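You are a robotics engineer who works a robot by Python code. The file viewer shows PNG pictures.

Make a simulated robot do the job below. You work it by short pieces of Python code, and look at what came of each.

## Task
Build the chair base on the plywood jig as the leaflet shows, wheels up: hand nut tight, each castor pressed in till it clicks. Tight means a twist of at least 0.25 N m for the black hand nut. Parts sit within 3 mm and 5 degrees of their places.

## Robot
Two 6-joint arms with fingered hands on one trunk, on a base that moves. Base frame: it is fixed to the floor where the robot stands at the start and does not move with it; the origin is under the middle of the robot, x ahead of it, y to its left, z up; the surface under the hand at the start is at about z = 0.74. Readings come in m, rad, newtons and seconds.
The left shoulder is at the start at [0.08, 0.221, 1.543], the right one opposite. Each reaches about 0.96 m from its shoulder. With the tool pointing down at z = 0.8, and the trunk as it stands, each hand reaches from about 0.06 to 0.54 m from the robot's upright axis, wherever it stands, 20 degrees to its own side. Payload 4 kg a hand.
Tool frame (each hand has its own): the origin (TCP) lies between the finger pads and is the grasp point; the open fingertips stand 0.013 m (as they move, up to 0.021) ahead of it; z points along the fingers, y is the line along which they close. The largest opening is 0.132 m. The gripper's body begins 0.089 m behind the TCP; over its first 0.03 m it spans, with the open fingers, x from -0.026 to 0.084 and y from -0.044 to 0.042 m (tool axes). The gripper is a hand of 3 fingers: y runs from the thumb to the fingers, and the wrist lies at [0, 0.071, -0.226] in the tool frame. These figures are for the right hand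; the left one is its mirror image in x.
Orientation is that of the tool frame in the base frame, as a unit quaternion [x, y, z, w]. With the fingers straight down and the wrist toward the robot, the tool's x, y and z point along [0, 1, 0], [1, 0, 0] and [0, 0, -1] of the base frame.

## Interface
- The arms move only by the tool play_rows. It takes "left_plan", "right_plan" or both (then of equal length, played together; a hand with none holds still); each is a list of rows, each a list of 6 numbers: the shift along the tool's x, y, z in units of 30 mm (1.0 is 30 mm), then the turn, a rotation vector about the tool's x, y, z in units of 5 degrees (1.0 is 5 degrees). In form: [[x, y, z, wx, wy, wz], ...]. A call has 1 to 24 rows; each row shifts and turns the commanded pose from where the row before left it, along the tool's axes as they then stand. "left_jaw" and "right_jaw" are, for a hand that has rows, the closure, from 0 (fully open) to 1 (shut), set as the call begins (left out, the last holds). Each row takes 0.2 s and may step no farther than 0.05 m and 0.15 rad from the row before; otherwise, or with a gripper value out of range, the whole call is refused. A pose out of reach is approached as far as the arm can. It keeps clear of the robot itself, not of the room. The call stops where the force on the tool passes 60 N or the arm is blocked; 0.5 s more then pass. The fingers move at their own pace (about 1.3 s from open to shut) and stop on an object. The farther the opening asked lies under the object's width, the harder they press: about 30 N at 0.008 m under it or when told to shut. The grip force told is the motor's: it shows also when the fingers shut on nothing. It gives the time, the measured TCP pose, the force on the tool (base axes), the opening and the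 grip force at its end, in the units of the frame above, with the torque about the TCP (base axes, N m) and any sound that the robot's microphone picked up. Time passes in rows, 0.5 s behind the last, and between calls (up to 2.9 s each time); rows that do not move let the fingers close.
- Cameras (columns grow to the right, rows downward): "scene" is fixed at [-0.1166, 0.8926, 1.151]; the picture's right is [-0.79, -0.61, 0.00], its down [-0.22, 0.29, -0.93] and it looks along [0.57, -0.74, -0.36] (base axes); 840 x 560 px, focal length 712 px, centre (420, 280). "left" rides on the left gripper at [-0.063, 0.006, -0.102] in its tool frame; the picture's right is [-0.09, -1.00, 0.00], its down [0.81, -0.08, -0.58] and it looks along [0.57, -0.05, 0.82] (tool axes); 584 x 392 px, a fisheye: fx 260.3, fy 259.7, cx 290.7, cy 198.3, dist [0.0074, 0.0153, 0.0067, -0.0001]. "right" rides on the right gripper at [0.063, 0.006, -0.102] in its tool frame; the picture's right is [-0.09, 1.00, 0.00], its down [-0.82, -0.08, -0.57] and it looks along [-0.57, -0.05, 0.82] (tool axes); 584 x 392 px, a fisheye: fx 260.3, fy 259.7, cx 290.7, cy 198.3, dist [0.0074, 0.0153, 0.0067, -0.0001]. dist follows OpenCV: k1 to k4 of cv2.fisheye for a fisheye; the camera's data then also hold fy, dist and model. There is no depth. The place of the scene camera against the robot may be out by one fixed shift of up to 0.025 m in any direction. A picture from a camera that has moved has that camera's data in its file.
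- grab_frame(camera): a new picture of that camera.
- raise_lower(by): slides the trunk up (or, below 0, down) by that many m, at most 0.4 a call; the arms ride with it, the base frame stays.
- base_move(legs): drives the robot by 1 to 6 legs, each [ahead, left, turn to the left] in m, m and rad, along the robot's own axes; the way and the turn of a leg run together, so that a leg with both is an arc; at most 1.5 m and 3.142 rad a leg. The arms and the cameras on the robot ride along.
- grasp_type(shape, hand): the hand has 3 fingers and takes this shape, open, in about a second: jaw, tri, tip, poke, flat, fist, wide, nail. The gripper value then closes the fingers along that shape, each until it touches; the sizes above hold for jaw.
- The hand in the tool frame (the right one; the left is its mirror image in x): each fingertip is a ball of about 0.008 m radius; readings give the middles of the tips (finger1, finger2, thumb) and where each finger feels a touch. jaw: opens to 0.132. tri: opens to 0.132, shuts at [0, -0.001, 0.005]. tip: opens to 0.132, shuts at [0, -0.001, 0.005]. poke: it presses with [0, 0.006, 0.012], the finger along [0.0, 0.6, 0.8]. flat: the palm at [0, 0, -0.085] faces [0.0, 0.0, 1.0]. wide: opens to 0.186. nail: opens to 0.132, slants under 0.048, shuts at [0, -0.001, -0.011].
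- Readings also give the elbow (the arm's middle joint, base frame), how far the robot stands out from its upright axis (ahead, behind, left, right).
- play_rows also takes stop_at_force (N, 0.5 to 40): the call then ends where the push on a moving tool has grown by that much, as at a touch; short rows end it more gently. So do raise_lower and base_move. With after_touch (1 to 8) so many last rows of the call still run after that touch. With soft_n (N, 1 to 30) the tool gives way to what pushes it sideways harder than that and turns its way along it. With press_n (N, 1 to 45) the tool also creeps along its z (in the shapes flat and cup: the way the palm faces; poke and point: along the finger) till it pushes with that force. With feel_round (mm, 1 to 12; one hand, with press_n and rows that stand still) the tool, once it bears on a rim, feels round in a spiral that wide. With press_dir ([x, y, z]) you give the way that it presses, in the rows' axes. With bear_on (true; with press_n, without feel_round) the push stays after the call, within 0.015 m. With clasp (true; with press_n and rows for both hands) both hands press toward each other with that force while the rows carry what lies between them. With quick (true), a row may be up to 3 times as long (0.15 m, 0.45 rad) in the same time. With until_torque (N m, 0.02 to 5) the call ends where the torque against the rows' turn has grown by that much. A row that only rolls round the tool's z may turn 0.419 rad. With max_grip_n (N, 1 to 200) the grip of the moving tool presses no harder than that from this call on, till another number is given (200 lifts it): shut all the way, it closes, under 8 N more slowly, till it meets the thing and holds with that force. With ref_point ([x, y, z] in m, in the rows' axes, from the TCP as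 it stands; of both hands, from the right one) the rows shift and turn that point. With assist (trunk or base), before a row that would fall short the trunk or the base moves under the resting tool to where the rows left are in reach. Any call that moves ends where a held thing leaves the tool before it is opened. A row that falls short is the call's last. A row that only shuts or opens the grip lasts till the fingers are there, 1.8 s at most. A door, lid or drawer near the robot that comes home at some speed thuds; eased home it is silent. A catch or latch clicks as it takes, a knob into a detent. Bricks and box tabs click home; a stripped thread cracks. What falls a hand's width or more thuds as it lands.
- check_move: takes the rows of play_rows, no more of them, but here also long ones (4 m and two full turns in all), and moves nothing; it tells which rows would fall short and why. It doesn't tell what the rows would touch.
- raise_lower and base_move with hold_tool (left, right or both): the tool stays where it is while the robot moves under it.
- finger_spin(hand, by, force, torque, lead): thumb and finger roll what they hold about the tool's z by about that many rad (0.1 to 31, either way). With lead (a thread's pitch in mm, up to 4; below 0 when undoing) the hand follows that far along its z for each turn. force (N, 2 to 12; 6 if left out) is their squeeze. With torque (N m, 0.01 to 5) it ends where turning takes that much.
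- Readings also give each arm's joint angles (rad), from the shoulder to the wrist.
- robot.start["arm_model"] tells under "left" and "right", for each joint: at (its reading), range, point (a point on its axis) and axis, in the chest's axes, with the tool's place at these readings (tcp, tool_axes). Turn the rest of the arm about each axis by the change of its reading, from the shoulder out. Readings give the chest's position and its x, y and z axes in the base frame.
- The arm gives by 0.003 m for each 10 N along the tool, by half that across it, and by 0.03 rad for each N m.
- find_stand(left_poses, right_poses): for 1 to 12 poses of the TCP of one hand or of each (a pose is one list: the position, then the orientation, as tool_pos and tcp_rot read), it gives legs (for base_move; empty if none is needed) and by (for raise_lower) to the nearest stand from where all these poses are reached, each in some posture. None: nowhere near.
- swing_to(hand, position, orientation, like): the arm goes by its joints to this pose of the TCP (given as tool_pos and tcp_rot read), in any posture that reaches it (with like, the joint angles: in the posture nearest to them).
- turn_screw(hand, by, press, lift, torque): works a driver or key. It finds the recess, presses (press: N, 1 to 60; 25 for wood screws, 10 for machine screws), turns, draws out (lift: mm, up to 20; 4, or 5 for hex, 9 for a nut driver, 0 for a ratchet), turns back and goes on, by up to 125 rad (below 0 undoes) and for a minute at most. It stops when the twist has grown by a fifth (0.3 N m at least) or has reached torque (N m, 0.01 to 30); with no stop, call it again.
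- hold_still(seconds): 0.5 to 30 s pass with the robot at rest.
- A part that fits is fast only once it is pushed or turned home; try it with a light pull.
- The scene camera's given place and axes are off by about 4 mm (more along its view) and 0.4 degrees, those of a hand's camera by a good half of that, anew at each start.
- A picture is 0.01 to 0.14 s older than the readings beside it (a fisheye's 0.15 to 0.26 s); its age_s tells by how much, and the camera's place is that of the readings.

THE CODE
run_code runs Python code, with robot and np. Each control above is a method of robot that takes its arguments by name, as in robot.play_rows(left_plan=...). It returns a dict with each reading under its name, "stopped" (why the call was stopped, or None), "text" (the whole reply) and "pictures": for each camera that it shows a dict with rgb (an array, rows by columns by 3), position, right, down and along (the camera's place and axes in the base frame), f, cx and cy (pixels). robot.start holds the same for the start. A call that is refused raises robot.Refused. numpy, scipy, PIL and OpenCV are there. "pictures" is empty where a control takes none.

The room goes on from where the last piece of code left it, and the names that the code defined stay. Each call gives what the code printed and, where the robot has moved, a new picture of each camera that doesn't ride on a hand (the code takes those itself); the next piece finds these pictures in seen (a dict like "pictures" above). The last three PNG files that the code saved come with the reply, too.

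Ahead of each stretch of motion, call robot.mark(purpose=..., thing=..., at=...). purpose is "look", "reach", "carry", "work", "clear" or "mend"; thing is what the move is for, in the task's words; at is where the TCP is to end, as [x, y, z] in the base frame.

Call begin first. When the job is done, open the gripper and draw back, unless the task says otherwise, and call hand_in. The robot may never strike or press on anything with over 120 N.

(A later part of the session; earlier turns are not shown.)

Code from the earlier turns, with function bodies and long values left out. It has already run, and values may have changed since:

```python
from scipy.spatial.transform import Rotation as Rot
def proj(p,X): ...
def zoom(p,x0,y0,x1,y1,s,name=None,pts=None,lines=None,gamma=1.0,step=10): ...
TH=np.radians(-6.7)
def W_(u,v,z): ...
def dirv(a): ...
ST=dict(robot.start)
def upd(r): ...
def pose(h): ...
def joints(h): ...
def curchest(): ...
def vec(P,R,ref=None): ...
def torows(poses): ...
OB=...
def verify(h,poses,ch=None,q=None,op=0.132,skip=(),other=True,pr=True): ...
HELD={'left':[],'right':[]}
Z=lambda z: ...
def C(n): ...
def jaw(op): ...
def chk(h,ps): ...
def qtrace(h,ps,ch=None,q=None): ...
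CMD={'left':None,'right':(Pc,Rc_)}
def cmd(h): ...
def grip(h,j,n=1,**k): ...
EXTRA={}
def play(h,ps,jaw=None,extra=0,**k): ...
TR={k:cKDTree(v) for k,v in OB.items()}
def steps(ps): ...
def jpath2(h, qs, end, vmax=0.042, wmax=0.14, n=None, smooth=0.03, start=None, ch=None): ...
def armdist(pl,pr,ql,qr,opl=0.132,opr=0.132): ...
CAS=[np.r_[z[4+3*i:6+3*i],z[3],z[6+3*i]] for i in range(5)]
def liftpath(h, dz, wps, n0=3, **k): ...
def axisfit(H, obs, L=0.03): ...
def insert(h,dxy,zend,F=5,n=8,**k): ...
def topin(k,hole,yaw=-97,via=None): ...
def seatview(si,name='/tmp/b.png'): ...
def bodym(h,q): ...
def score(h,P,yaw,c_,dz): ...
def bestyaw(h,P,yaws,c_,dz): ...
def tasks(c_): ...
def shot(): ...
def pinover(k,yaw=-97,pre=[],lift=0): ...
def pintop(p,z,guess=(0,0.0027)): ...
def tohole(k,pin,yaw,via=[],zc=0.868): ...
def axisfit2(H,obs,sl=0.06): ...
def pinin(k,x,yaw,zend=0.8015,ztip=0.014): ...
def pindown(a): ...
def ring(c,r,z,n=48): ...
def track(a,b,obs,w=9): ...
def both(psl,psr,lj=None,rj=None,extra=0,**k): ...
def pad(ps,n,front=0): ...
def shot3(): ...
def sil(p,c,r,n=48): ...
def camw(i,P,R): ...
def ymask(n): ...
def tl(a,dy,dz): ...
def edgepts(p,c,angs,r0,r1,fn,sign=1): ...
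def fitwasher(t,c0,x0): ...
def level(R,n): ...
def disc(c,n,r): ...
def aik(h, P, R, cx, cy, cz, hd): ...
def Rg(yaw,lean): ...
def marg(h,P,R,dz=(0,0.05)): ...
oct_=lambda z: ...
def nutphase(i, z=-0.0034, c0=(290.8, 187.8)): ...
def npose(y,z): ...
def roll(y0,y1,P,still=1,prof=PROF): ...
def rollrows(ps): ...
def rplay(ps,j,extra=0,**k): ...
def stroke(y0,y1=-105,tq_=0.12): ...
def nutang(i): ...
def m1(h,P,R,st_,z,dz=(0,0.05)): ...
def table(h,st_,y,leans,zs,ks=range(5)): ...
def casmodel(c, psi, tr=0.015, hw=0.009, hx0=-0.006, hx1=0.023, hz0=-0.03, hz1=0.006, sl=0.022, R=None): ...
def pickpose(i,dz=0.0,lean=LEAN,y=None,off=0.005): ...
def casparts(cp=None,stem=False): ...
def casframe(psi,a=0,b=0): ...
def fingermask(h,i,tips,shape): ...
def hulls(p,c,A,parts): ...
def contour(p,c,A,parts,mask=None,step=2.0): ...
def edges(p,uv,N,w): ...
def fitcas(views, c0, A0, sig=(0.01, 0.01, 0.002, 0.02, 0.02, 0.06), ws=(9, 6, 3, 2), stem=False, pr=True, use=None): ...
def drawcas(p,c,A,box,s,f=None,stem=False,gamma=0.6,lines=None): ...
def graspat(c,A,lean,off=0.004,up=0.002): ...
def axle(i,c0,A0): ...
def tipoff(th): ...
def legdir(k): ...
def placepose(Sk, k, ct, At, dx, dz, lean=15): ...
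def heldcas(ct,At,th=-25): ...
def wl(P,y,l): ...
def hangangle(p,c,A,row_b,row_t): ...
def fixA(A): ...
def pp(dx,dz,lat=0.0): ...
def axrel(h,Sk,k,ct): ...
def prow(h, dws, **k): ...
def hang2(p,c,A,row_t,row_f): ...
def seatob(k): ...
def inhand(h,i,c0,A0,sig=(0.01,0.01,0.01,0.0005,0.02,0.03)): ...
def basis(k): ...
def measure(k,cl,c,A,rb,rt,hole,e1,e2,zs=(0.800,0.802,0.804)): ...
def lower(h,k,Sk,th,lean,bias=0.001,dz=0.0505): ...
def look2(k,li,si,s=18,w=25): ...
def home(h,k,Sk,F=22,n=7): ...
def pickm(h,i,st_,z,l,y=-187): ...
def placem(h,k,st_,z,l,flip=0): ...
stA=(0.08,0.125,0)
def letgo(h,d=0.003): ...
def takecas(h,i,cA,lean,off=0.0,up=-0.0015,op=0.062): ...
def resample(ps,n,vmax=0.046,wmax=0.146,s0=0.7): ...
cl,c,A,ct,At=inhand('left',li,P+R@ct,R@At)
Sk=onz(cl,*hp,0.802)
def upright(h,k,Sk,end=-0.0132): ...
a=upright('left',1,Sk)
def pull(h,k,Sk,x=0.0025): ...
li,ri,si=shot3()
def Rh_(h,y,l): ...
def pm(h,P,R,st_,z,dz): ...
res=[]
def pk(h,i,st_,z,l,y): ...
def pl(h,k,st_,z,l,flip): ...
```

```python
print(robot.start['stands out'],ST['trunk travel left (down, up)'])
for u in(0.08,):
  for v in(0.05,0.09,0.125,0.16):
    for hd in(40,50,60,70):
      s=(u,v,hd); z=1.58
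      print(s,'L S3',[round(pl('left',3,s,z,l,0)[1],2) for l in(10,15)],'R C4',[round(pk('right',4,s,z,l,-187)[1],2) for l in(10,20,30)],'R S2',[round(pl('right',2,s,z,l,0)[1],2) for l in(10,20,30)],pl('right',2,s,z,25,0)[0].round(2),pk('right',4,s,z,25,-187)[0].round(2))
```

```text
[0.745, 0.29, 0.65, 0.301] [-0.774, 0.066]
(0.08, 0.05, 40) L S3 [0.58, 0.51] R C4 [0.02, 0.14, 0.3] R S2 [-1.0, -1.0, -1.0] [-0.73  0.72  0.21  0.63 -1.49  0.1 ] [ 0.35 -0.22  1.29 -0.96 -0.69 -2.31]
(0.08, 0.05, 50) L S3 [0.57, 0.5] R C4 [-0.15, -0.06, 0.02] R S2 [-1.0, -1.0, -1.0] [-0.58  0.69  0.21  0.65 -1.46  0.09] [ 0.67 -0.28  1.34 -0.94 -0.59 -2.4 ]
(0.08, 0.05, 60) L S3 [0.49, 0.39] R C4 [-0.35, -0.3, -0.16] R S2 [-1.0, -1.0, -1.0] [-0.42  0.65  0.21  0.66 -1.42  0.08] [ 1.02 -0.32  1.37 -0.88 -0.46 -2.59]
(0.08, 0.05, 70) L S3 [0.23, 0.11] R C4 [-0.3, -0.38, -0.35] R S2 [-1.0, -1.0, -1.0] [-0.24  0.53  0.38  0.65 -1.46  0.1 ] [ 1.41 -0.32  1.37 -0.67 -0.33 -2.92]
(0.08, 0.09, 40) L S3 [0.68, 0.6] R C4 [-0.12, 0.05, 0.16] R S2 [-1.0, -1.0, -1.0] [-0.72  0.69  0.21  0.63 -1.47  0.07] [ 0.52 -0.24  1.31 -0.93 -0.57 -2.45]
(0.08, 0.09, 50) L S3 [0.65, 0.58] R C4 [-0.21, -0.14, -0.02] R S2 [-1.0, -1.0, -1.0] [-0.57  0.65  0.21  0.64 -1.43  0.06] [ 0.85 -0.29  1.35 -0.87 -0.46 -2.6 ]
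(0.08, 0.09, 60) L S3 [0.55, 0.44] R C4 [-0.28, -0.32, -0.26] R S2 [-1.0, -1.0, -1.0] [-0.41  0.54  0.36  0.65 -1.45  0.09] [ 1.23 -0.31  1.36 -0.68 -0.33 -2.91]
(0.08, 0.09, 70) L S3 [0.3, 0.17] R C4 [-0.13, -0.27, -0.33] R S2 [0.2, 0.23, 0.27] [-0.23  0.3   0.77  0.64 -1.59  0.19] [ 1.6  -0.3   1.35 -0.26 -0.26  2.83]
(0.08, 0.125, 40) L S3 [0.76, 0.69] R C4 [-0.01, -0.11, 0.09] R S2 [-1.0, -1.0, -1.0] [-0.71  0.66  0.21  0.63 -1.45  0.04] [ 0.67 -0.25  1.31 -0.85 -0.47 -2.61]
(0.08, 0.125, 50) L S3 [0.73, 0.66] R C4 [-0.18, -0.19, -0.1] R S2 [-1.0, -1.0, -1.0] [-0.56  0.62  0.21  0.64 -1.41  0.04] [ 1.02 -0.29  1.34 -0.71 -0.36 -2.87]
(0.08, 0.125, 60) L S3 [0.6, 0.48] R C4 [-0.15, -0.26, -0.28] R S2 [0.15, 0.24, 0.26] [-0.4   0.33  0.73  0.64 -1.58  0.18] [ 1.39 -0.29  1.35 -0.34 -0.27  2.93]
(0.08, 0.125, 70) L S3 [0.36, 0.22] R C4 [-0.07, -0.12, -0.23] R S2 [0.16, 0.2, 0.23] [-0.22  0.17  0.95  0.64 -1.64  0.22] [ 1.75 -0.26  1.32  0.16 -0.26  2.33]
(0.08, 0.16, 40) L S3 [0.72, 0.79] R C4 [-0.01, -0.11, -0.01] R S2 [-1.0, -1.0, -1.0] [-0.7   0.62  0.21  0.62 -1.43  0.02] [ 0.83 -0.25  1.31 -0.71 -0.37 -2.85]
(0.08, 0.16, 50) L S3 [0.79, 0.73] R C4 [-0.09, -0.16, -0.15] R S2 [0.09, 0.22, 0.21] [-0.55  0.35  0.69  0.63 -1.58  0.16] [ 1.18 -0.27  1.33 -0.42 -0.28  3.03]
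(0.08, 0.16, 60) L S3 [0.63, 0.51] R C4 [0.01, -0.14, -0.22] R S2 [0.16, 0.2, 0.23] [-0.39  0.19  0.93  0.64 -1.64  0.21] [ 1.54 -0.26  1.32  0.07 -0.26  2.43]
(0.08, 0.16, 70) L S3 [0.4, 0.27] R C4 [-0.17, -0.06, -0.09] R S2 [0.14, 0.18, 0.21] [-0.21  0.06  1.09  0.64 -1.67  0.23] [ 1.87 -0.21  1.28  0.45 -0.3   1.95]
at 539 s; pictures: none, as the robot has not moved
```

```python
def graspat(c,A,lean,off=0.0,up=-0.0015,h='left'):
    psi=np.degrees(np.arctan2(A[1,0],A[0,0])); R=Rg(psi-180,lean) if h=='left' else Rg(psi,-lean); return c+off*A[:,1]+Z(up)-R@np.array([0,-0.0005,0.0045]),R
def placepose(Sk,k,ct,At,dx,dz,lean=15):
    a=legdir(k); R=Rg(a-90,lean) if At[1,0]<0 else Rg(a+90,-lean); ax=R@At[:,0]; e=(np.degrees(np.arctan2(ax[1],ax[0]))-(a+90)+180)%360-180
    R=Rot.from_euler('z',-e,degrees=True).as_matrix()@R; ax=R@At[:,0]; R=Rot.from_rotvec(np.cross(ax,dirv(a+90))).as_matrix()@R
    return Sk-dx*dirv(a)+Z(dz)-R@ct,R
cp_=ST['chest position']; hd0=ST['robot x, y, heading'][2]; print(cp_,hd0)
for i in(2,4):
    for l in(5,10,15):
        Pg,Rg_=graspat(np.array(CAS[i][:3])+Z(-0.002),casframe(CAS[i][3]),l,h='right')
        print(i,l,[(d,)+tuple(aik('right',Pg+Z(d),Rg_,*cp_,hd0)[0][[2,4]].round(2).tolist()) for d in(0,0.02,0.03,0.04,0.05)])
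Pg,Rg_=graspat(np.array(CAS[2][:3])+Z(-0.002),casframe(CAS[2][3]),12,h='right'); ctr=Rg_.T@(np.array(CAS[2][:3])+Z(-0.002)-Pg); Atr=Rg_.T@casframe(CAS[2][3]); print(ctr,Atr.round(2))
for l in(5,10,15):
    for dx_,dz_ in((0.012,0.075),(0.013,0.05),(-0.013,0.05),(-0.013,0.02),(-0.013,0.08)):
        Pq,Rq=placepose(np.array(EXTRA['S3']),3,ctr,Atr,dx_,dz_,l); q,mg=aik('right',Pq,Rq,*cp_,hd0); print(l,dx_,dz_,q.round(2),round(float(mg),2),'bodym',round(bodym('right',q),3))
```

```text
[0.0947, 0.1192, 1.5207] -0.114
2 5 [(0, 0.64, -1.83), (0.02, 0.8, -1.93), (0.03, 0.86, -1.98), (0.04, 0.92, -2.02), (0.05, 0.97, -2.05)]
2 10 [(0, 0.57, -1.81), (0.02, 0.74, -1.92), (0.03, 0.81, -1.97), (0.04, 0.87, -2.01), (0.05, 0.92, -2.05)]
2 15 [(0, 0.42, -1.76), (0.02, 0.66, -1.9), (0.03, 0.74, -1.96), (0.04, 0.8, -2.0), (0.05, 0.86, -2.04)]
4 5 [(0, 0.76, -1.88), (0.02, 0.89, -1.97), (0.03, 0.94, -2.01), (0.04, 0.99, -2.05), (0.05, 1.04, -2.09)]
4 10 [(0, 0.73, -1.88), (0.02, 0.86, -1.97), (0.03, 0.92, -2.01), (0.04, 0.97, -2.05), (0.05, 1.02, -2.08)]
4 15 [(0, 0.67, -1.86), (0.02, 0.82, -1.96), (0.03, 0.88, -2.0), (0.04, 0.94, -2.04), (0.05, 0.99, -2.08)]
[-0.0003 -0.0005  0.003 ] [[ 0.    0.98 -0.21]
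 [ 1.    0.    0.  ]
 [ 0.   -0.21 -0.98]]
5 0.012 0.075 [-1.17 -0.03  1.59  0.66 -1.28  2.06] 0.42 bodym 0.047
5 0.013 0.05 [-1.17 -0.02  1.51  0.67 -1.22  2.01] 0.39 bodym 0.043
5 -0.013 0.05 [-1.21 -0.07  1.57  0.66 -1.2   2.04] 0.55 bodym 0.063
5 -0.013 0.02 [-1.21 -0.06  1.46  0.69 -1.13  1.98] 0.5 bodym 0.056
5 -0.013 0.08 [-1.21 -0.09  1.67  0.64 -1.27  2.1 ] 0.58 bodym 0.067
10 0.012 0.075 [-1.15  0.02  1.53  0.7  -1.34  2.07] 0.3 bodym 0.032
10 0.013 0.05 [-1.15  0.03  1.44  0.71 -1.29  2.02] 0.26 bodym 0.027
10 -0.013 0.05 [-1.18 -0.03  1.51  0.7  -1.27  2.06] 0.42 bodym 0.047
10 -0.013 0.02 [-1.18 -0.01  1.4   0.72 -1.2   1.99] 0.37 bodym 0.04
10 -0.013 0.08 [-1.18 -0.04  1.61  0.69 -1.34  2.11] 0.46 bodym 0.052
15 0.012 0.075 [-1.12  0.07  1.46  0.73 -1.4   2.09] 0.17 bodym 0.016
15 0.013 0.05 [-1.12  0.08  1.37  0.75 -1.35  2.04] 0.13 bodym 0.011
15 -0.013 0.05 [-1.15  0.02  1.45  0.74 -1.33  2.07] 0.29 bodym 0.031
15 -0.013 0.02 [-1.15  0.04  1.33  0.76 -1.26  2.  ] 0.23 bodym 0.024
15 -0.013 0.08 [-1.15  0.    1.55  0.73 -1.4   2.13] 0.33 bodym 0.036
at 539 s; pictures: none, as the robot has not moved
```

```python
r=letgo('left',d=0.002)
ch=curchest(); HELD['right']=[]; CMD['right']=None
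LP=wl([0.44,0.53,1.02],-75,0)
psl=liftpath('left',0.04,[wl([0.50,0.545,0.93],-40,20),LP],v=0.03,blend=0.05)
RO=np.array([0.0,0.0,-0.002])
cR=np.array(CAS[2][:3])+RO; AR=casframe(CAS[2][3])
Pg,Rg_=graspat(cR,AR,12,h='right')
def tiltx(R,a): return R@Rot.from_euler('x',a,degrees=True).as_matrix()
for a in(-10,10): print(a,aik('right',Pg+Z(0.05),tiltx(Rg_,a),*cp_,hd0)[0].round(2))
Ph,Rh=Pg+Z(0.05),tiltx(Rg_,8)
qh=aik('right',Ph,Rh,*cp_,hd0)[0]; print(joints('right').round(2),qh.round(2))
q0=joints('right'); qm=aik('right',np.array([0.545,-0.12,0.93]),tiltx(Rg(-45,-10),14),*cp_,hd0)[0]; print(qm.round(2))
psr=jpath2('right',[qm,qh],(Ph,Rh),vmax=0.046,wmax=0.146); n=len(psr)-1; psl=pad(psl,n); print(len(psl),n)
steps(psl); steps(psr); verify('left',psl,op=0.066,other=False,skip=('seat1',)); verify('right',psr,op=0.066,other=False); d=armdist(psl,psr,joints('left'),joints('right'),0.066,0.066)
print(np.c_[np.array([p[0] for p in psr]),qtrace('right',psr)][::2].round(2))
if n<=24: print(robot.check_move(left_plan=torows(psl),right_plan=torows(psr))['text'][:300])
```

```text
left P [0.5275 0.5452 0.8354] yaw -25.09 tilt [ 22.61 -10.8 ] F [-1.0, -1.3, -3.9] T [-0.09, -0.14, -0.05] w 0.0455 g 29.7 q [ 0.4   0.    1.37 -0.74 -1.7  -0.53]
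[-1.0, -1.3, -3.9]
left P [0.5274 0.5447 0.8361] yaw -25.19 tilt [ 22.62 -10.41] F [-0.4, 0.5, 0.1] T [-0.03, 0.02, -0.02] w 0.0655 g 0.0 q [ 0.39  0.    1.37 -0.74 -1.7  -0.52]
  tips [[-0.0118, 0.0409, 0.0048], [0.0129, 0.0414, 0.0049], [0.0, -0.0412, 0.0042]] touch None
-10 [-0.31  0.28  1.14 -0.01 -1.98  0.38]
10 [-0.26  0.65  0.46  0.08 -2.    0.37]
[ 0.92 -0.2   2.22  0.64 -1.68  2.14] [-0.26  0.58  0.59  0.08 -2.03  0.37]
[ 0.03  0.38  1.12  0.58 -2.31  0.94]
23 22
max step 0.026 m 0.128 rad
max step 0.031 m 0.144 rad
left 22 rows; ikerr 0.0000 margin (0.22, 4, 3) dq 0.19 clear (0.024, 'leg1', 'ftip', 0) other arm 9.000 qend [ 0.59 -0.2   2.17 -0.69 -1.75 -1.99]
right 22 rows; ikerr 0.1188 margin (0.0, 4, 6) dq 0.14 clear (0.013, 'cas2', 'ftip', 22) other arm 9.000 qend [-0.27  0.61  0.55  0.08 -2.01  0.37]
arms (0.307, 'upper', 'upper', 22)
[[ 0.36 -0.35  1.03  0.92 -0.2   2.21  0.64 -1.68  2.14]
 [ 0.37 -0.34  1.02  0.85 -0.16  2.15  0.64 -1.77  2.07]
 [ 0.39 -0.32  1.01  0.75 -0.09  2.04  0.64 -1.9   1.95]
 [ 0.41 -0.3   0.99  0.64 -0.02  1.93  0.63 -2.01  1.83]
 [ 0.43 -0.28  0.98  0.52  0.06  1.8   0.63 -2.01  1.69]
 [ 0.46 -0.26  0.97  0.41  0.13  1.66  0.63 -2.01  1.53]
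 [ 0.49 -0.23  0.96  0.29  0.22  1.51  0.62 -2.01  1.37]
 [ 0.52 -0.18  0.94  0.17  0.3   1.34  0.6  -2.01  1.18]
 [ 0.54 -0.13  0.93  0.05  0.39  1.15  0.58 -2.01  0.97]
 [ 0.56 -0.08  0.9  -0.1   0.49  0.9   0.44 -2.01  0.71]
 [ 0.57 -0.06  0.87 -0.22  0.57  0.66  0.2  -2.01  0.48]
 [ 0.57 -0.06  0.85 -0.27  0.61  0.55  0.08 -2.01  0.37]]
right hand would fall short: row 7, 8, 9, 10, 11, 12, 13, 14, 15, 16, 18, 19, 20, 21 (row 7: joint 5 at its end (1 is at the shoulder); short by 0.014 m and 0.157 rad; another posture of the arm reaches the last pose; with assist the robot looks for a place from which the rows are in reach)
left fin
at 541 s; pictures: scene
```

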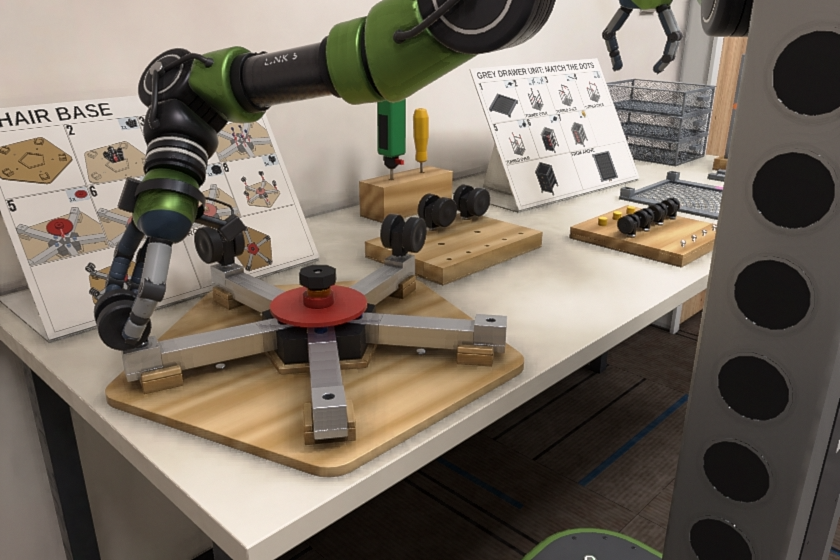

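```python
for i,l in((2,12),(4,15)):
    Pg,Rg_=graspat(np.array(CAS[i][:3])+RO,casframe(CAS[i][3]),l,h='right')
    for zc in(1.5207,1.53):
        print('cas',i,'chest',zc)
        for d in(0,0.02,0.03,0.04,0.05,0.07,0.1):
            print('  ',d,[tuple(aik('right',Pg+Z(d),tiltx(Rg_,a),cp_[0],cp_[1],zc,hd0)[0][[2,4]].round(2).tolist()) for a in(5,0,-5,-10,-15,-20,-30,-40)])
```

```text
cas 2 chest 1.5207
   0 [(0.21, -1.73), (0.52, -1.8), (0.75, -1.82), (0.89, -1.8), (1.01, -1.76), (1.1, -1.7), (1.22, -1.56), (1.29, -1.39)]
   0.02 [(0.43, -1.86), (0.71, -1.92), (0.88, -1.91), (1.0, -1.88), (1.1, -1.83), (1.19, -1.77), (1.31, -1.63), (1.38, -1.45)]
   0.03 [(0.56, -1.94), (0.78, -1.96), (0.93, -1.95), (1.05, -1.91), (1.15, -1.87), (1.23, -1.81), (1.35, -1.66), (1.42, -1.48)]
   0.04 [(0.66, -2.0), (0.85, -2.01), (0.99, -1.99), (1.1, -1.95), (1.19, -1.9), (1.27, -1.84), (1.39, -1.69), (1.46, -1.51)]
   0.05 [(0.73, -2.05), (0.9, -2.05), (1.03, -2.02), (1.14, -1.98), (1.23, -1.93), (1.31, -1.87), (1.42, -1.72), (1.49, -1.54)]
   0.07 [(0.86, -2.14), (1.0, -2.12), (1.12, -2.09), (1.22, -2.05), (1.31, -2.0), (1.38, -1.93), (1.49, -1.78), (1.56, -1.6)]
   0.1 [(1.0, -2.25), (1.13, -2.23), (1.23, -2.19), (1.33, -2.14), (1.41, -2.09), (1.48, -2.02), (1.59, -1.87), (1.66, -1.69)]
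cas 2 chest 1.53
   0 [(0.21, -1.72), (0.36, -1.7), (0.67, -1.77), (0.84, -1.76), (0.96, -1.72), (1.05, -1.67), (1.18, -1.53), (1.25, -1.36)]
   0.02 [(0.21, -1.74), (0.63, -1.87), (0.82, -1.87), (0.95, -1.84), (1.06, -1.8), (1.15, -1.74), (1.27, -1.6), (1.34, -1.42)]
   0.03 [(0.44, -1.87), (0.72, -1.92), (0.88, -1.91), (1.01, -1.88), (1.11, -1.83), (1.19, -1.78), (1.31, -1.63), (1.38, -1.46)]
   0.04 [(0.57, -1.95), (0.79, -1.97), (0.94, -1.95), (1.06, -1.92), (1.15, -1.87), (1.23, -1.81), (1.35, -1.66), (1.42, -1.49)]
   0.05 [(0.66, -2.0), (0.85, -2.01), (0.99, -1.99), (1.1, -1.95), (1.19, -1.9), (1.27, -1.84), (1.39, -1.69), (1.46, -1.52)]
   0.07 [(0.8, -2.1), (0.96, -2.09), (1.08, -2.06), (1.18, -2.02), (1.27, -1.97), (1.35, -1.9), (1.46, -1.75), (1.53, -1.58)]
   0.1 [(0.96, -2.22), (1.09, -2.2), (1.2, -2.16), (1.3, -2.11), (1.38, -2.06), (1.45, -2.0), (1.56, -1.84), (1.63, -1.66)]
cas 4 chest 1.5207
   0 [(0.3, -1.77), (0.67, -1.86), (0.85, -1.86), (0.98, -1.82), (1.08, -1.77), (1.17, -1.71), (1.29, -1.55), (1.36, -1.36)]
   0.02 [(0.62, -1.95), (0.82, -1.96), (0.97, -1.94), (1.08, -1.9), (1.18, -1.84), (1.26, -1.77), (1.37, -1.61), (1.44, -1.42)]
   0.03 [(0.7, -2.0), (0.88, -2.0), (1.02, -1.97), (1.13, -1.93), (1.22, -1.87), (1.3, -1.81), (1.41, -1.64), (1.48, -1.45)]
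   0.04 [(0.77, -2.05), (0.94, -2.04), (1.07, -2.01), (1.17, -1.96), (1.26, -1.91), (1.34, -1.84), (1.45, -1.67), (1.52, -1.48)]
   0.05 [(0.84, -2.1), (0.99, -2.08), (1.11, -2.04), (1.21, -2.0), (1.3, -1.94), (1.37, -1.87), (1.49, -1.7), (1.55, -1.5)]
   0.07 [(0.95, -2.17), (1.08, -2.15), (1.19, -2.11), (1.29, -2.06), (1.37, -2.0), (1.44, -1.93), (1.55, -1.76), (1.62, -1.56)]
   0.1 [(1.08, -2.28), (1.2, -2.25), (1.3, -2.2), (1.39, -2.15), (1.47, -2.09), (1.54, -2.02), (1.65, -1.85), (1.72, -1.65)]
cas 4 chest 1.53
   0 [(0.21, -1.71), (0.58, -1.81), (0.79, -1.81), (0.93, -1.79), (1.04, -1.74), (1.12, -1.68), (1.25, -1.52), (1.32, -1.33)]
   0.02 [(0.51, -1.89), (0.76, -1.92), (0.91, -1.9), (1.04, -1.86), (1.14, -1.81), (1.22, -1.74), (1.33, -1.58), (1.4, -1.39)]
   0.03 [(0.62, -1.95), (0.82, -1.96), (0.97, -1.94), (1.09, -1.9), (1.18, -1.84), (1.26, -1.78), (1.37, -1.61), (1.44, -1.42)]
   0.04 [(0.71, -2.01), (0.89, -2.0), (1.02, -1.98), (1.13, -1.93), (1.22, -1.88), (1.3, -1.81), (1.41, -1.64), (1.48, -1.45)]
   0.05 [(0.78, -2.06), (0.94, -2.04), (1.07, -2.01), (1.17, -1.97), (1.26, -1.91), (1.34, -1.84), (1.45, -1.67), (1.52, -1.48)]
   0.07 [(0.9, -2.14), (1.04, -2.12), (1.16, -2.08), (1.25, -2.03), (1.34, -1.97), (1.41, -1.9), (1.52, -1.73), (1.59, -1.54)]
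   0.1 [(1.04, -2.25), (1.17, -2.22), (1.27, -2.18), (1.36, -2.12), (1.44, -2.06), (1.51, -1.99), (1.62, -1.82), (1.69, -1.62)]
at 541 s; pictures: none, as the robot has not moved
```

```python
Pg,Rg_=graspat(cR,AR,12,h='right')
Ph,Rh=Pg+Z(0.05),tiltx(Rg_,-17)
qh=aik('right',Ph,Rh,*cp_,hd0)[0]; q0=joints('right'); print(qh.round(2))
qm=q0+(qh-q0)*0.75; qm[1]+=0.03; qm[2]+=0.08; qm[4]=-1.9
psr=jpath2('right',[qm,qh],(Ph,Rh),vmax=0.046,wmax=0.146); n=len(psr)-1
psl=liftpath('left',0.04,[wl([0.50,0.545,0.93],-40,20),LP],v=0.03,blend=0.05); psl=pad(psl,n); print(len(psl),n)
steps(psl); steps(psr); verify('left',psl,op=0.066,other=False,skip=('seat1',)); verify('right',psr,op=0.066,other=False); d=armdist(psl,psr,joints('left'),joints('right'),0.066,0.066)
print(np.c_[np.array([p[0] for p in psr]),qtrace('right',psr)][::2].round(2))
if n<=24: print(robot.check_move(left_plan=torows(psl),right_plan=torows(psr))['text'][:300])
def swoop(Pg,Rg_,hs,t0=-17,d0=0.05,d1=0.012): return [(Pg+Z(d),tiltx(Rg_,t0*np.clip((d-d1)/(d0-d1),0,1.6))) for d in hs]
dn=swoop(Pg,Rg_,(0.046,0.037,0.026,0.015,0.005,0)); verify('right',[psr[-1]]+dn,op=0.066,other=False,q=qh,skip=('cas2',)); verify('right',[psr[-1]]+dn,op=0.066,other=False,q=qh); chk('right',psr[::2]+dn)
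```

```text
[-0.33  0.19  1.26 -0.05 -1.91  0.38]
23 22
max step 0.026 m 0.128 rad
max step 0.029 m 0.144 rad
left 22 rows; ikerr 0.0000 margin (0.22, 4, 3) dq 0.19 clear (0.024, 'leg1', 'ftip', 0) other arm 9.000 qend [ 0.59 -0.2   2.17 -0.69 -1.75 -1.99]
right 22 rows; ikerr 0.0000 margin (0.1, 4, 18) dq 0.09 clear (0.008, 'cas2', 'thumb', 22) other arm 9.000 qend [-0.34  0.21  1.25 -0.05 -1.9   0.38]
arms (0.292, 'upper', 'upper', 22)
[[ 0.36 -0.35  1.03  0.92 -0.2   2.21  0.64 -1.68  2.14]
 [ 0.38 -0.35  1.03  0.84 -0.16  2.17  0.59 -1.71  2.03]
 [ 0.41 -0.36  1.02  0.71 -0.11  2.11  0.52 -1.75  1.85]
 [ 0.44 -0.35  1.01  0.58 -0.06  2.03  0.45 -1.79  1.68]
 [ 0.48 -0.33  1.    0.46 -0.02  1.95  0.39 -1.82  1.5 ]
 [ 0.51 -0.31  0.98  0.33  0.03  1.86  0.32 -1.85  1.33]
 [ 0.55 -0.27  0.97  0.21  0.07  1.76  0.25 -1.87  1.15]
 [ 0.57 -0.23  0.95  0.08  0.1   1.66  0.18 -1.89  0.98]
 [ 0.59 -0.19  0.93 -0.04  0.14  1.56  0.11 -1.9   0.81]
 [ 0.6  -0.14  0.9  -0.16  0.17  1.44  0.05 -1.9   0.64]
 [ 0.59 -0.09  0.87 -0.28  0.19  1.32 -0.02 -1.9   0.47]
 [ 0.57 -0.06  0.85 -0.34  0.21  1.25 -0.05 -1.9   0.38]]
every row is in reach
left fingertips at the last pose, as now bent (base frame): [[0.44, 0.487, 1.015], [0.463, 0.494, 1.015], [0.43, 0.571, 1.016]]
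right fingertips at the last pose, as now bent (base frame): [[0.612, -0.054, 0.857], [0.61, -0.077, 0.862], [0.543, -0.061, 0.84]]
right 6 rows; ikerr 0.0000 margin (0.08, 4, 2) dq 0.23 clear (0.019, 'block', 'ftip', 6) other arm 9.000 qend [-0.29  0.58  0.47  0.04 -1.77  0.37]
right 6 rows; ikerr 0.0000 margin (0.08, 4, 2) dq 0.23 clear (0.005, 'cas2', 'thumb', 2) other arm 9.000 qend [-0.29  0.58  0.47  0.04 -1.77  0.37]
every row is in reach
at 541 s; pictures: scene
```

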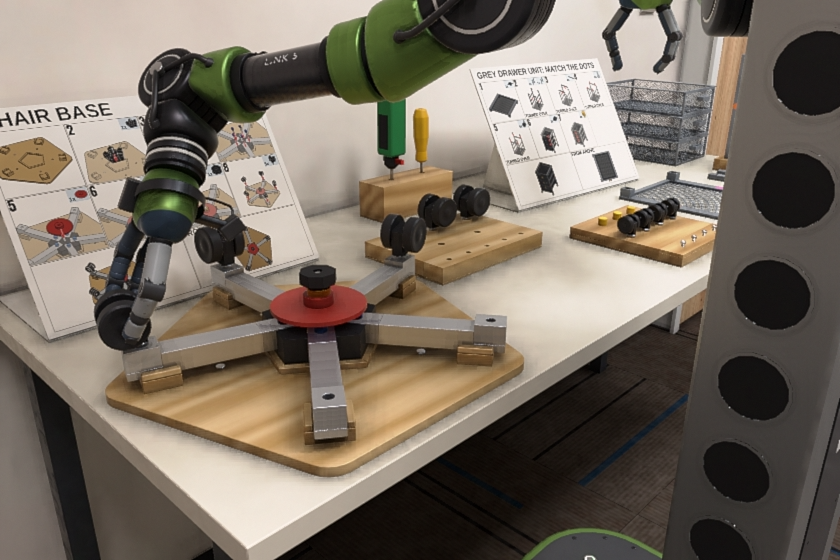

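```python
q,em,mm,w=verify('right',psr,op=0.10,other=False,skip=('cas2',)); assert w[0]>0.015
robot.mark(purpose='reach',thing='castor',at=Ph.round(4).tolist())
r=upd(robot.grasp_type(shape='jaw',hand='right'))
r=both(psl,psr,rj=jaw(0.074),extra=2); print(ST['chest position'])
li,ri,si=shot3(); P,R=pose('right'); cr=camw(ri,P,R); m=fingermask('right',ri,ST['right_fingertips'],(392,584))
CR={}
CR[2]=fitcas([(cr,m)],cR,AR,sig=(0.01,0.01,0.001,0.004,0.004,0.03),use=(0,1)); print(CR[2][0].round(4))
CR[4]=fitcas([(cr,m)],np.array(CAS[4][:3])+(CR[2][0]-np.array(CAS[2][:3])),casframe(CAS[4][3]),sig=(0.01,0.01,0.001,0.004,0.004,0.03),use=(0,1)); print(CR[4][0].round(4))
drawcas(cr,*CR[2],(170,30,410,250),4.5,'a.png')
```

```text
right 22 rows; ikerr 0.0000 margin (0.1, 4, 18) dq 0.09 clear (0.047, 'cas4', 'thumb', 18) other arm 9.000 qend [-0.34  0.21  1.25 -0.05 -1.9   0.38]
left P [0.4402 0.5312 1.0194] yaw -75.05 tilt [0.1  0.13] F [0.5, -0.3, -0.7] T [0.0, -0.02, -0.01] w 0.0655 g 0.0 q [ 0.59 -0.2   2.18 -0.7  -1.75 -1.99]
right P [ 0.5775 -0.0619  0.8555] yaw -5.44 tilt [-13.85 -15.24] F [0.2, 0.1, 0.3] T [-0.01, -0.02, 0.03] w 0.0737 g 0.0 q [-0.34  0.21  1.25 -0.05 -1.91  0.38]
[0.0941, 0.1202, 1.5214]
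  castor shift mm [0.6 1.5 2.8] turn deg [ 0.  -0.   0.2] n [148] med res px 0.24
[ 0.575  -0.0609  0.804 ]
  castor shift mm [ 0.1 -0.6 -0.7] turn deg [-0.  -0.  -0.3] n [106] med res px 0.23
[ 0.5637 -0.1505  0.8033]
at 547 s; pictures: scene, a.png
```

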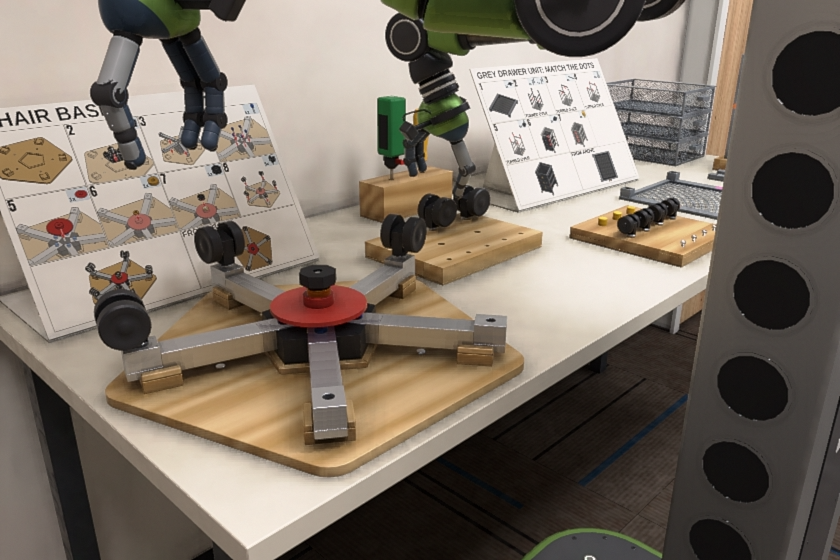

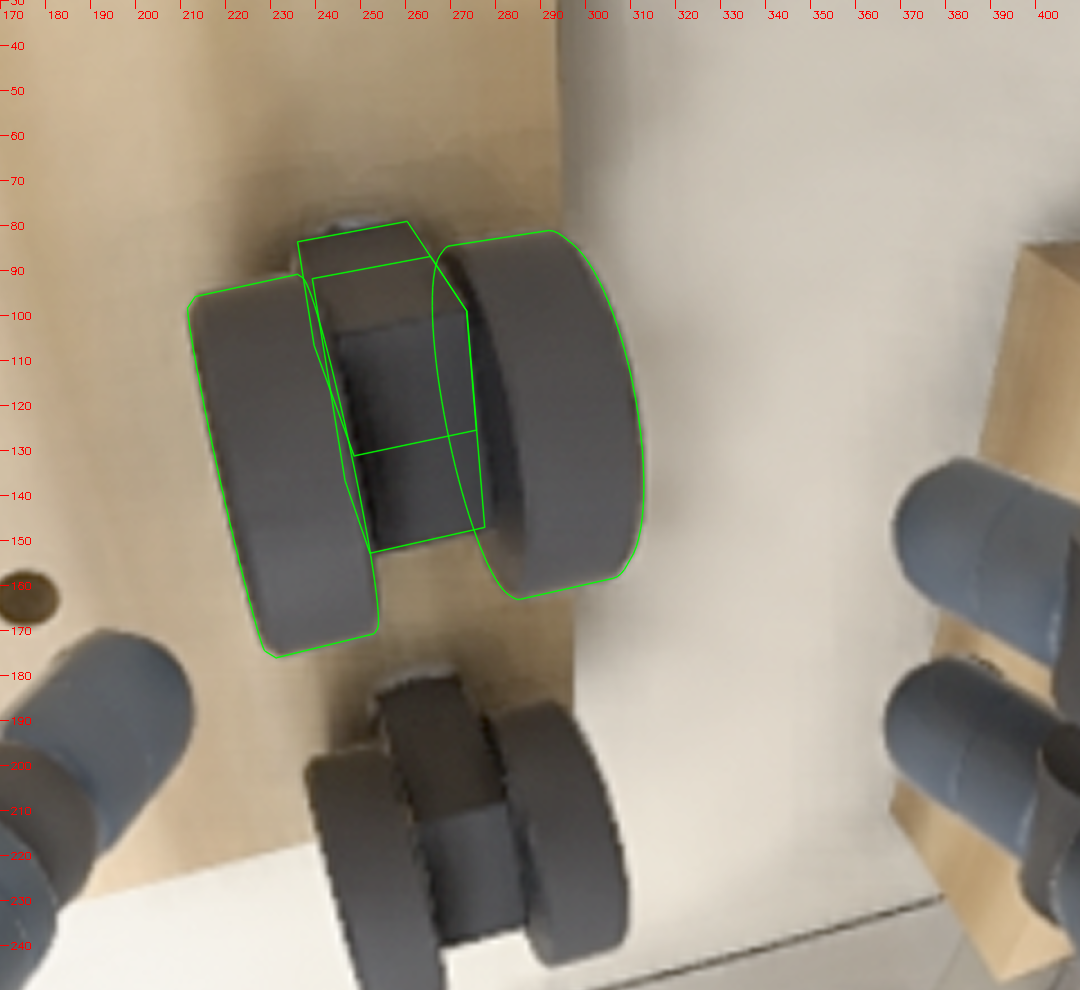

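```python
def takeR(i,cA,lean,op=0.074):
    h='right'; Pg,Rg_=graspat(*cA,lean,h=h); Pc,Rc_=cmd(h); Pg=Pg+(Pc-pose(h)[0])*0.3
    hs=np.array([0.045,0.035,0.023,0.012,0.004,0]); dn=swoop(Pg,Rg_,hs); e=Pc-Pg; e[2]=0
    ps=[cmd(h)]+[(P+e*f,R) for (P,R),f in zip(dn,(0.6,0.2,0,0,0,0))]
    steps(ps); q,em,mm,w=verify(h,ps,op=op); assert chk(h,ps) and w[0]>0.004
    robot.mark(purpose='reach',thing='castor',at=Pg.round(4).tolist())
    r=play(h,ps,extra=1); assert not r['stopped'] and r.get(h+'_touch') is None,r.get(h+'_touch')
    P,R=pose(h); e=R.T@(cA[0]-P); print('axle in tool by readings',e.round(4),ST['chest position']); assert abs(e[1])<0.003 and abs(e[0])<0.004 and -0.002<e[2]<0.007
    r=grip(h,1.0,n=2,max_grip_n=200); OB.pop('cas%d'%i,None); TR.pop('cas%d'%i,None); return r
r=takeR(2,CR[2],12)
li,ri,si=shot3(); cr,c,A,ct,At=inhand('right',ri,*CR[2])
drawcas(cr,c,A,(190,70,400,260),4,'a.png')
```

```text
max step 0.012 m 0.094 rad
right 6 rows; ikerr 0.0000 margin (0.08, 4, 2) dq 0.26 clear (0.009, 'cas2', 'thumb', 2) other arm 0.292 qend [-0.29  0.58  0.47  0.04 -1.78  0.37]
every row is in reach
right P [ 0.5775 -0.0598  0.8069] yaw -7.17 tilt [-11.93   1.72] F [0.6, 0.0, 0.3] T [0.03, -0.02, 0.01] w 0.0737 g 0.2 q [-0.29  0.56  0.52  0.04 -1.81  0.37]
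  meas-cmd mm [2.7 0.1 0.4] deg [ 0.01 -0.02  0.22]
  joint err mrad [  0.8  25.5 -46.2  -0.3  16.7  -1.3] last moves [  14.  168. -376.   22.  128.   -9.]
axle in tool by readings [-0.0008 -0.0024  0.0031] [0.0957, 0.1205, 1.5204]
right P [ 0.5771 -0.0598  0.8066] yaw -7.17 tilt [-11.93   1.72] F [-0.4, 0.9, -0.7] T [0.0, -0.03, 0.01] w 0.0445 g 30.6 q [-0.29  0.56  0.52  0.04 -1.81  0.37]
  tips [[0.012, 0.0302, 0.0049], [-0.0119, 0.0305, 0.0052], [-0.0005, -0.0298, 0.0036]] touch [[0.0123, 0.0257, 0.0048], [-0.0115, 0.0249, 0.0042], [0.0003, -0.0248, 0.0034]]
  castor shift mm [ 1.7  1.1 -0.4] turn deg [-0.   2.7 -2. ] n [84] med res px 0.28
  axle [ 0.5767 -0.0598  0.8036] in tool [ 0.0006 -0.0004  0.003 ] axis [ 0.986 -0.159 -0.047]
at 551 s; pictures: scene, a.png
```

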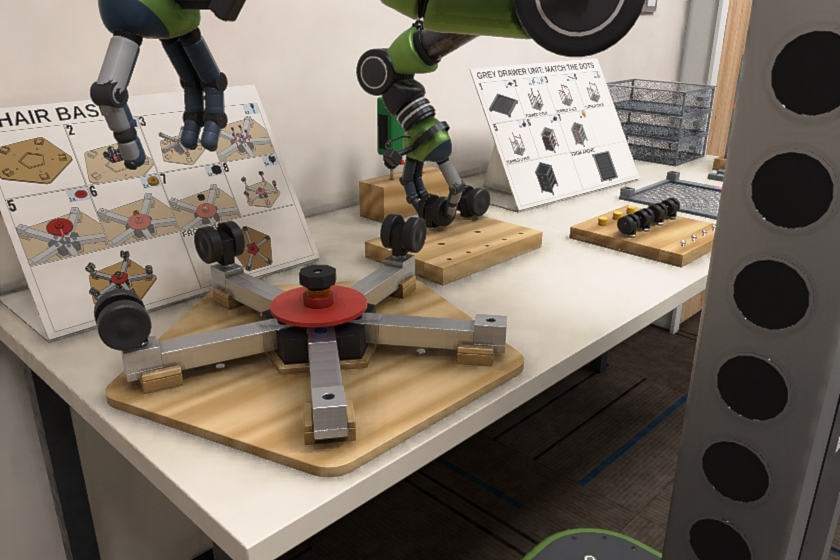

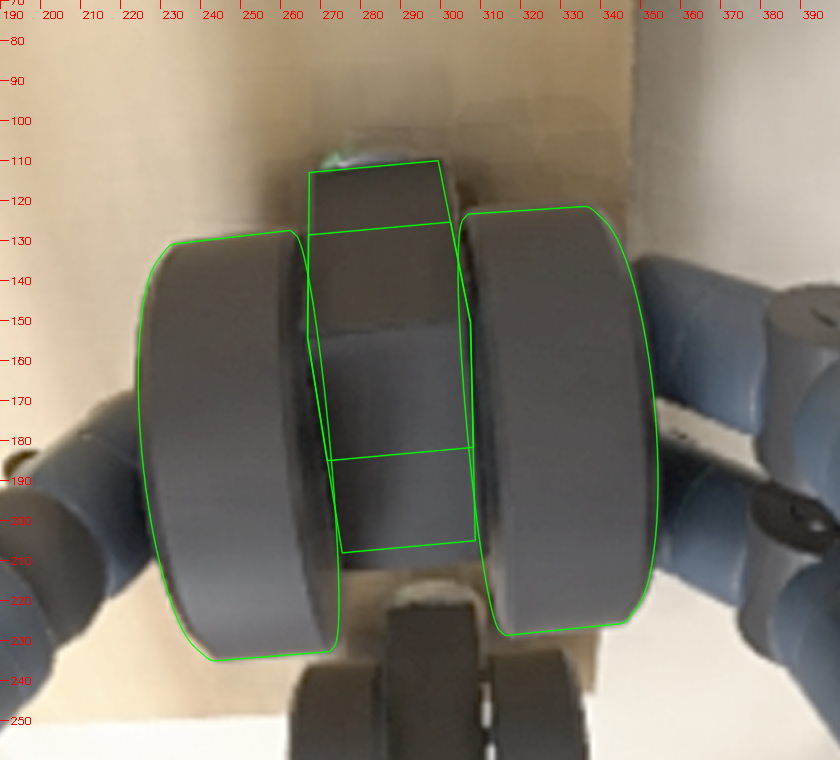

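```python
HELD['right']=heldcas(ct,At,-28); ch=curchest(); cp_=ST['chest position']
Pc,Rc_=cmd('right')
up=[cmd('right')]+swoop(Pc,Rc_,(0.006,0.015,0.025,0.036,0.049),t0=-17,d0=0.052,d1=0.021)
Qu=qtrace('right',up); print(Qu.round(2))
Sg=EXTRA['S3']+[0.001,0.001,0.0]
At0=Rc_.T@casframe(-7.3); At0=At0@Rot.from_rotvec(Rot.from_matrix(At0.T@At).as_rotvec()*0.4).as_matrix()
Ph,Rh=placepose(Sg,3,ct,At0,0.012,0.0527+0.024,14); qh=aik('right',Ph,Rh,*cp_,hd0)[0]; print(vec(Ph,Rh,-61),qh.round(2))
q1=aik('right',np.array([0.53,-0.02,0.885]),tiltx(Rg(-18,-12),-24),*cp_,hd0)[0]; q2=aik('right',np.array([0.39,0.12,0.90]),tiltx(Rg(-48,-13),-14),*cp_,hd0)[0]; print(q1.round(2),q2.round(2))
rest=jpath2('right',[q1,q2,qh],(Ph,Rh),vmax=0.04,wmax=0.12,start=(Qu[-1],up[-1]))
ps=up+resample(rest,14,s0=0.6)[1:]
steps(ps); verify('right',ps[4:],op=0.05,q=Qu[4]); ok=chk('right',ps); print('socket px',proj(camw(ri,Ph,Rh),Sg).round(1))
Q=qtrace('right',ps); print(np.c_[np.array([p[0] for p in ps]),Q,[bodym('right',q) for q in Q]].round(2))
```

```text
[[-0.29  0.56  0.51  0.04 -1.8   0.37]
 [-0.29  0.53  0.58  0.04 -1.84  0.37]
 [-0.29  0.5   0.66  0.04 -1.89  0.37]
 [-0.3   0.44  0.82  0.03 -1.94  0.38]
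 [-0.31  0.33  1.04 -0.   -1.95  0.38]
 [-0.34  0.22  1.23 -0.04 -1.93  0.38]]
[  0.2771   0.267    0.8824 -60.4198  -7.7654  11.7058] [-1.14  0.06  1.48  0.71 -1.41  2.1 ]
[-0.48  0.04  1.54  0.02 -1.93  0.71] [-0.83  0.01  1.62  0.47 -1.84  1.68]
cost 10.1 rows 12.7
max step 0.037 m 0.124 rad
right 15 rows; ikerr 0.0000 margin (0.07, 4, 2) dq 0.20 clear (0.017, 'block', 'held', 0) other arm 0.067 qend [-1.14  0.07  1.47  0.71 -1.41  2.09]
every row is in reach
socket px [[286.6 115.1]]
[[ 0.57 -0.06  0.81 -0.29  0.56  0.51  0.04 -1.8   0.37  0.29]
 [ 0.57 -0.06  0.81 -0.29  0.53  0.58  0.04 -1.84  0.37  0.28]
 [ 0.57 -0.06  0.82 -0.29  0.5   0.66  0.04 -1.89  0.37  0.27]
 [ 0.57 -0.06  0.83 -0.3   0.44  0.82  0.03 -1.94  0.38  0.25]
 [ 0.57 -0.06  0.84 -0.31  0.33  1.04 -0.   -1.95  0.38  0.22]
 [ 0.57 -0.06  0.86 -0.34  0.22  1.23 -0.04 -1.93  0.38  0.19]
 [ 0.56 -0.05  0.86 -0.38  0.15  1.36 -0.03 -1.93  0.47  0.16]
 [ 0.53 -0.03  0.88 -0.45  0.07  1.5   0.01 -1.93  0.65  0.04]
 [ 0.51 -0.01  0.89 -0.53  0.04  1.56  0.07 -1.93  0.85  0.05]
 [ 0.49  0.02  0.89 -0.59  0.03  1.58  0.15 -1.92  1.04  0.05]
 [ 0.47  0.04  0.89 -0.65  0.02  1.6   0.23 -1.91  1.22  0.04]
 [ 0.44  0.07  0.9  -0.71  0.02  1.61  0.32 -1.89  1.4   0.04]
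 [ 0.42  0.09  0.9  -0.77  0.01  1.62  0.4  -1.87  1.55  0.04]
 [ 0.39  0.12  0.9  -0.83  0.01  1.62  0.47 -1.84  1.68  0.04]
 [ 0.36  0.15  0.9  -0.9   0.02  1.61  0.53 -1.79  1.79  0.04]
 [ 0.34  0.17  0.9  -0.96  0.03  1.58  0.58 -1.72  1.89  0.03]
 [ 0.32  0.2   0.89 -1.02  0.04  1.55  0.63 -1.63  1.97  0.03]
 [ 0.3   0.23  0.89 -1.07  0.06  1.52  0.67 -1.53  2.03  0.02]
 [ 0.28  0.26  0.88 -1.12  0.07  1.48  0.7  -1.45  2.07  0.02]
 [ 0.28  0.27  0.88 -1.14  0.07  1.47  0.71 -1.41  2.09  0.01]]
at 551 s; pictures: scene
```

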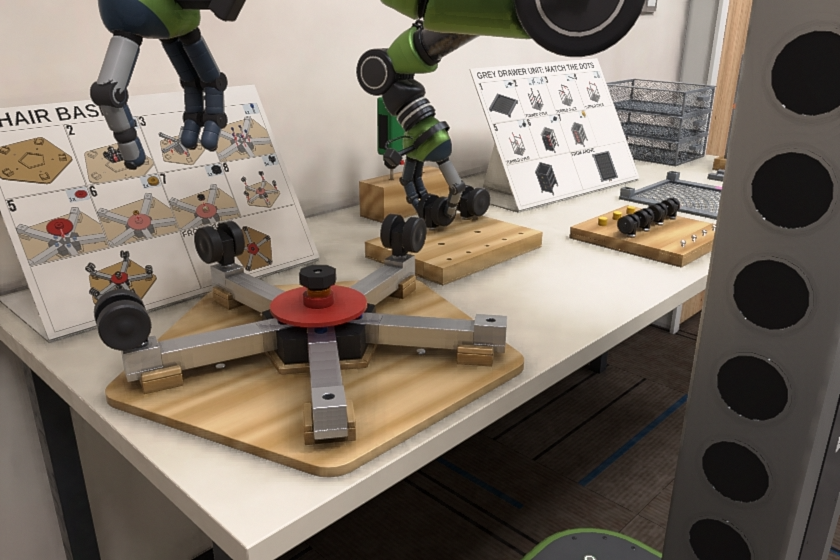

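```python
q,em,mm,w=verify('right',ps[4:],op=0.05,q=Qu[4],skip=('block',)); assert w[0]>0.015
robot.mark(purpose='carry',thing='castor',at=Ph.round(4).tolist())
r=play('right',ps,extra=2); print(r.get('right_touch'),ST['chest position'])
li,ri,si=shot3(); P,R=pose('right'); cr,c,A,ct,At=inhand('right',ri,P+R@ct,R@At0)
zoom(cr,245,70,330,170,10,'a.png',gamma=0.8,pts=[Sg])
u=proj(C(si),np.array([EXTRA['S3']]))[0]; print(u); zoom(C(si),u[0]-35,u[1]-55,u[0]+35,u[1]+15,14,'b.png',gamma=0.8,step=5)
```

```text
right 15 rows; ikerr 0.0000 margin (0.07, 4, 2) dq 0.20 clear (0.025, 'leg3', 'held', 15) other arm 0.067 qend [-1.14  0.07  1.47  0.71 -1.41  2.09]
right P [0.2788 0.2666 0.883 ] yaw -60.22 tilt [-8.01 11.78] F [0.9, 0.1, 0.2] T [0.01, -0.03, -0.02] w 0.0445 g 29.6 q [-1.14  0.07  1.47  0.71 -1.42  2.09]
  meas-cmd mm [ 1.7 -0.4  0.6] deg [ 0.2  -0.24  0.07]
  joint err mrad [ 3.7  4.5 -3.9 -0.1 -8.3 -2.7] last moves [-121.   33.  -83.   83.  213.  125.]
[[0.0108, 0.0256, 0.0048], [-0.0117, 0.0259, 0.0047], [0.0, -0.0236, 0.003]] [0.0937, 0.1204, 1.5219]
  castor shift mm [ 0.7 -0.4 -0.3] turn deg [0.  0.2 1.6] n [87] med res px 0.22
  axle [0.2791 0.2665 0.8796] in tool [0.0011 0.0002 0.0032] axis [ 0.509 -0.86  -0.001]
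[490.541 319.85 ]
at 555 s; pictures: scene, a.png, b.png
```

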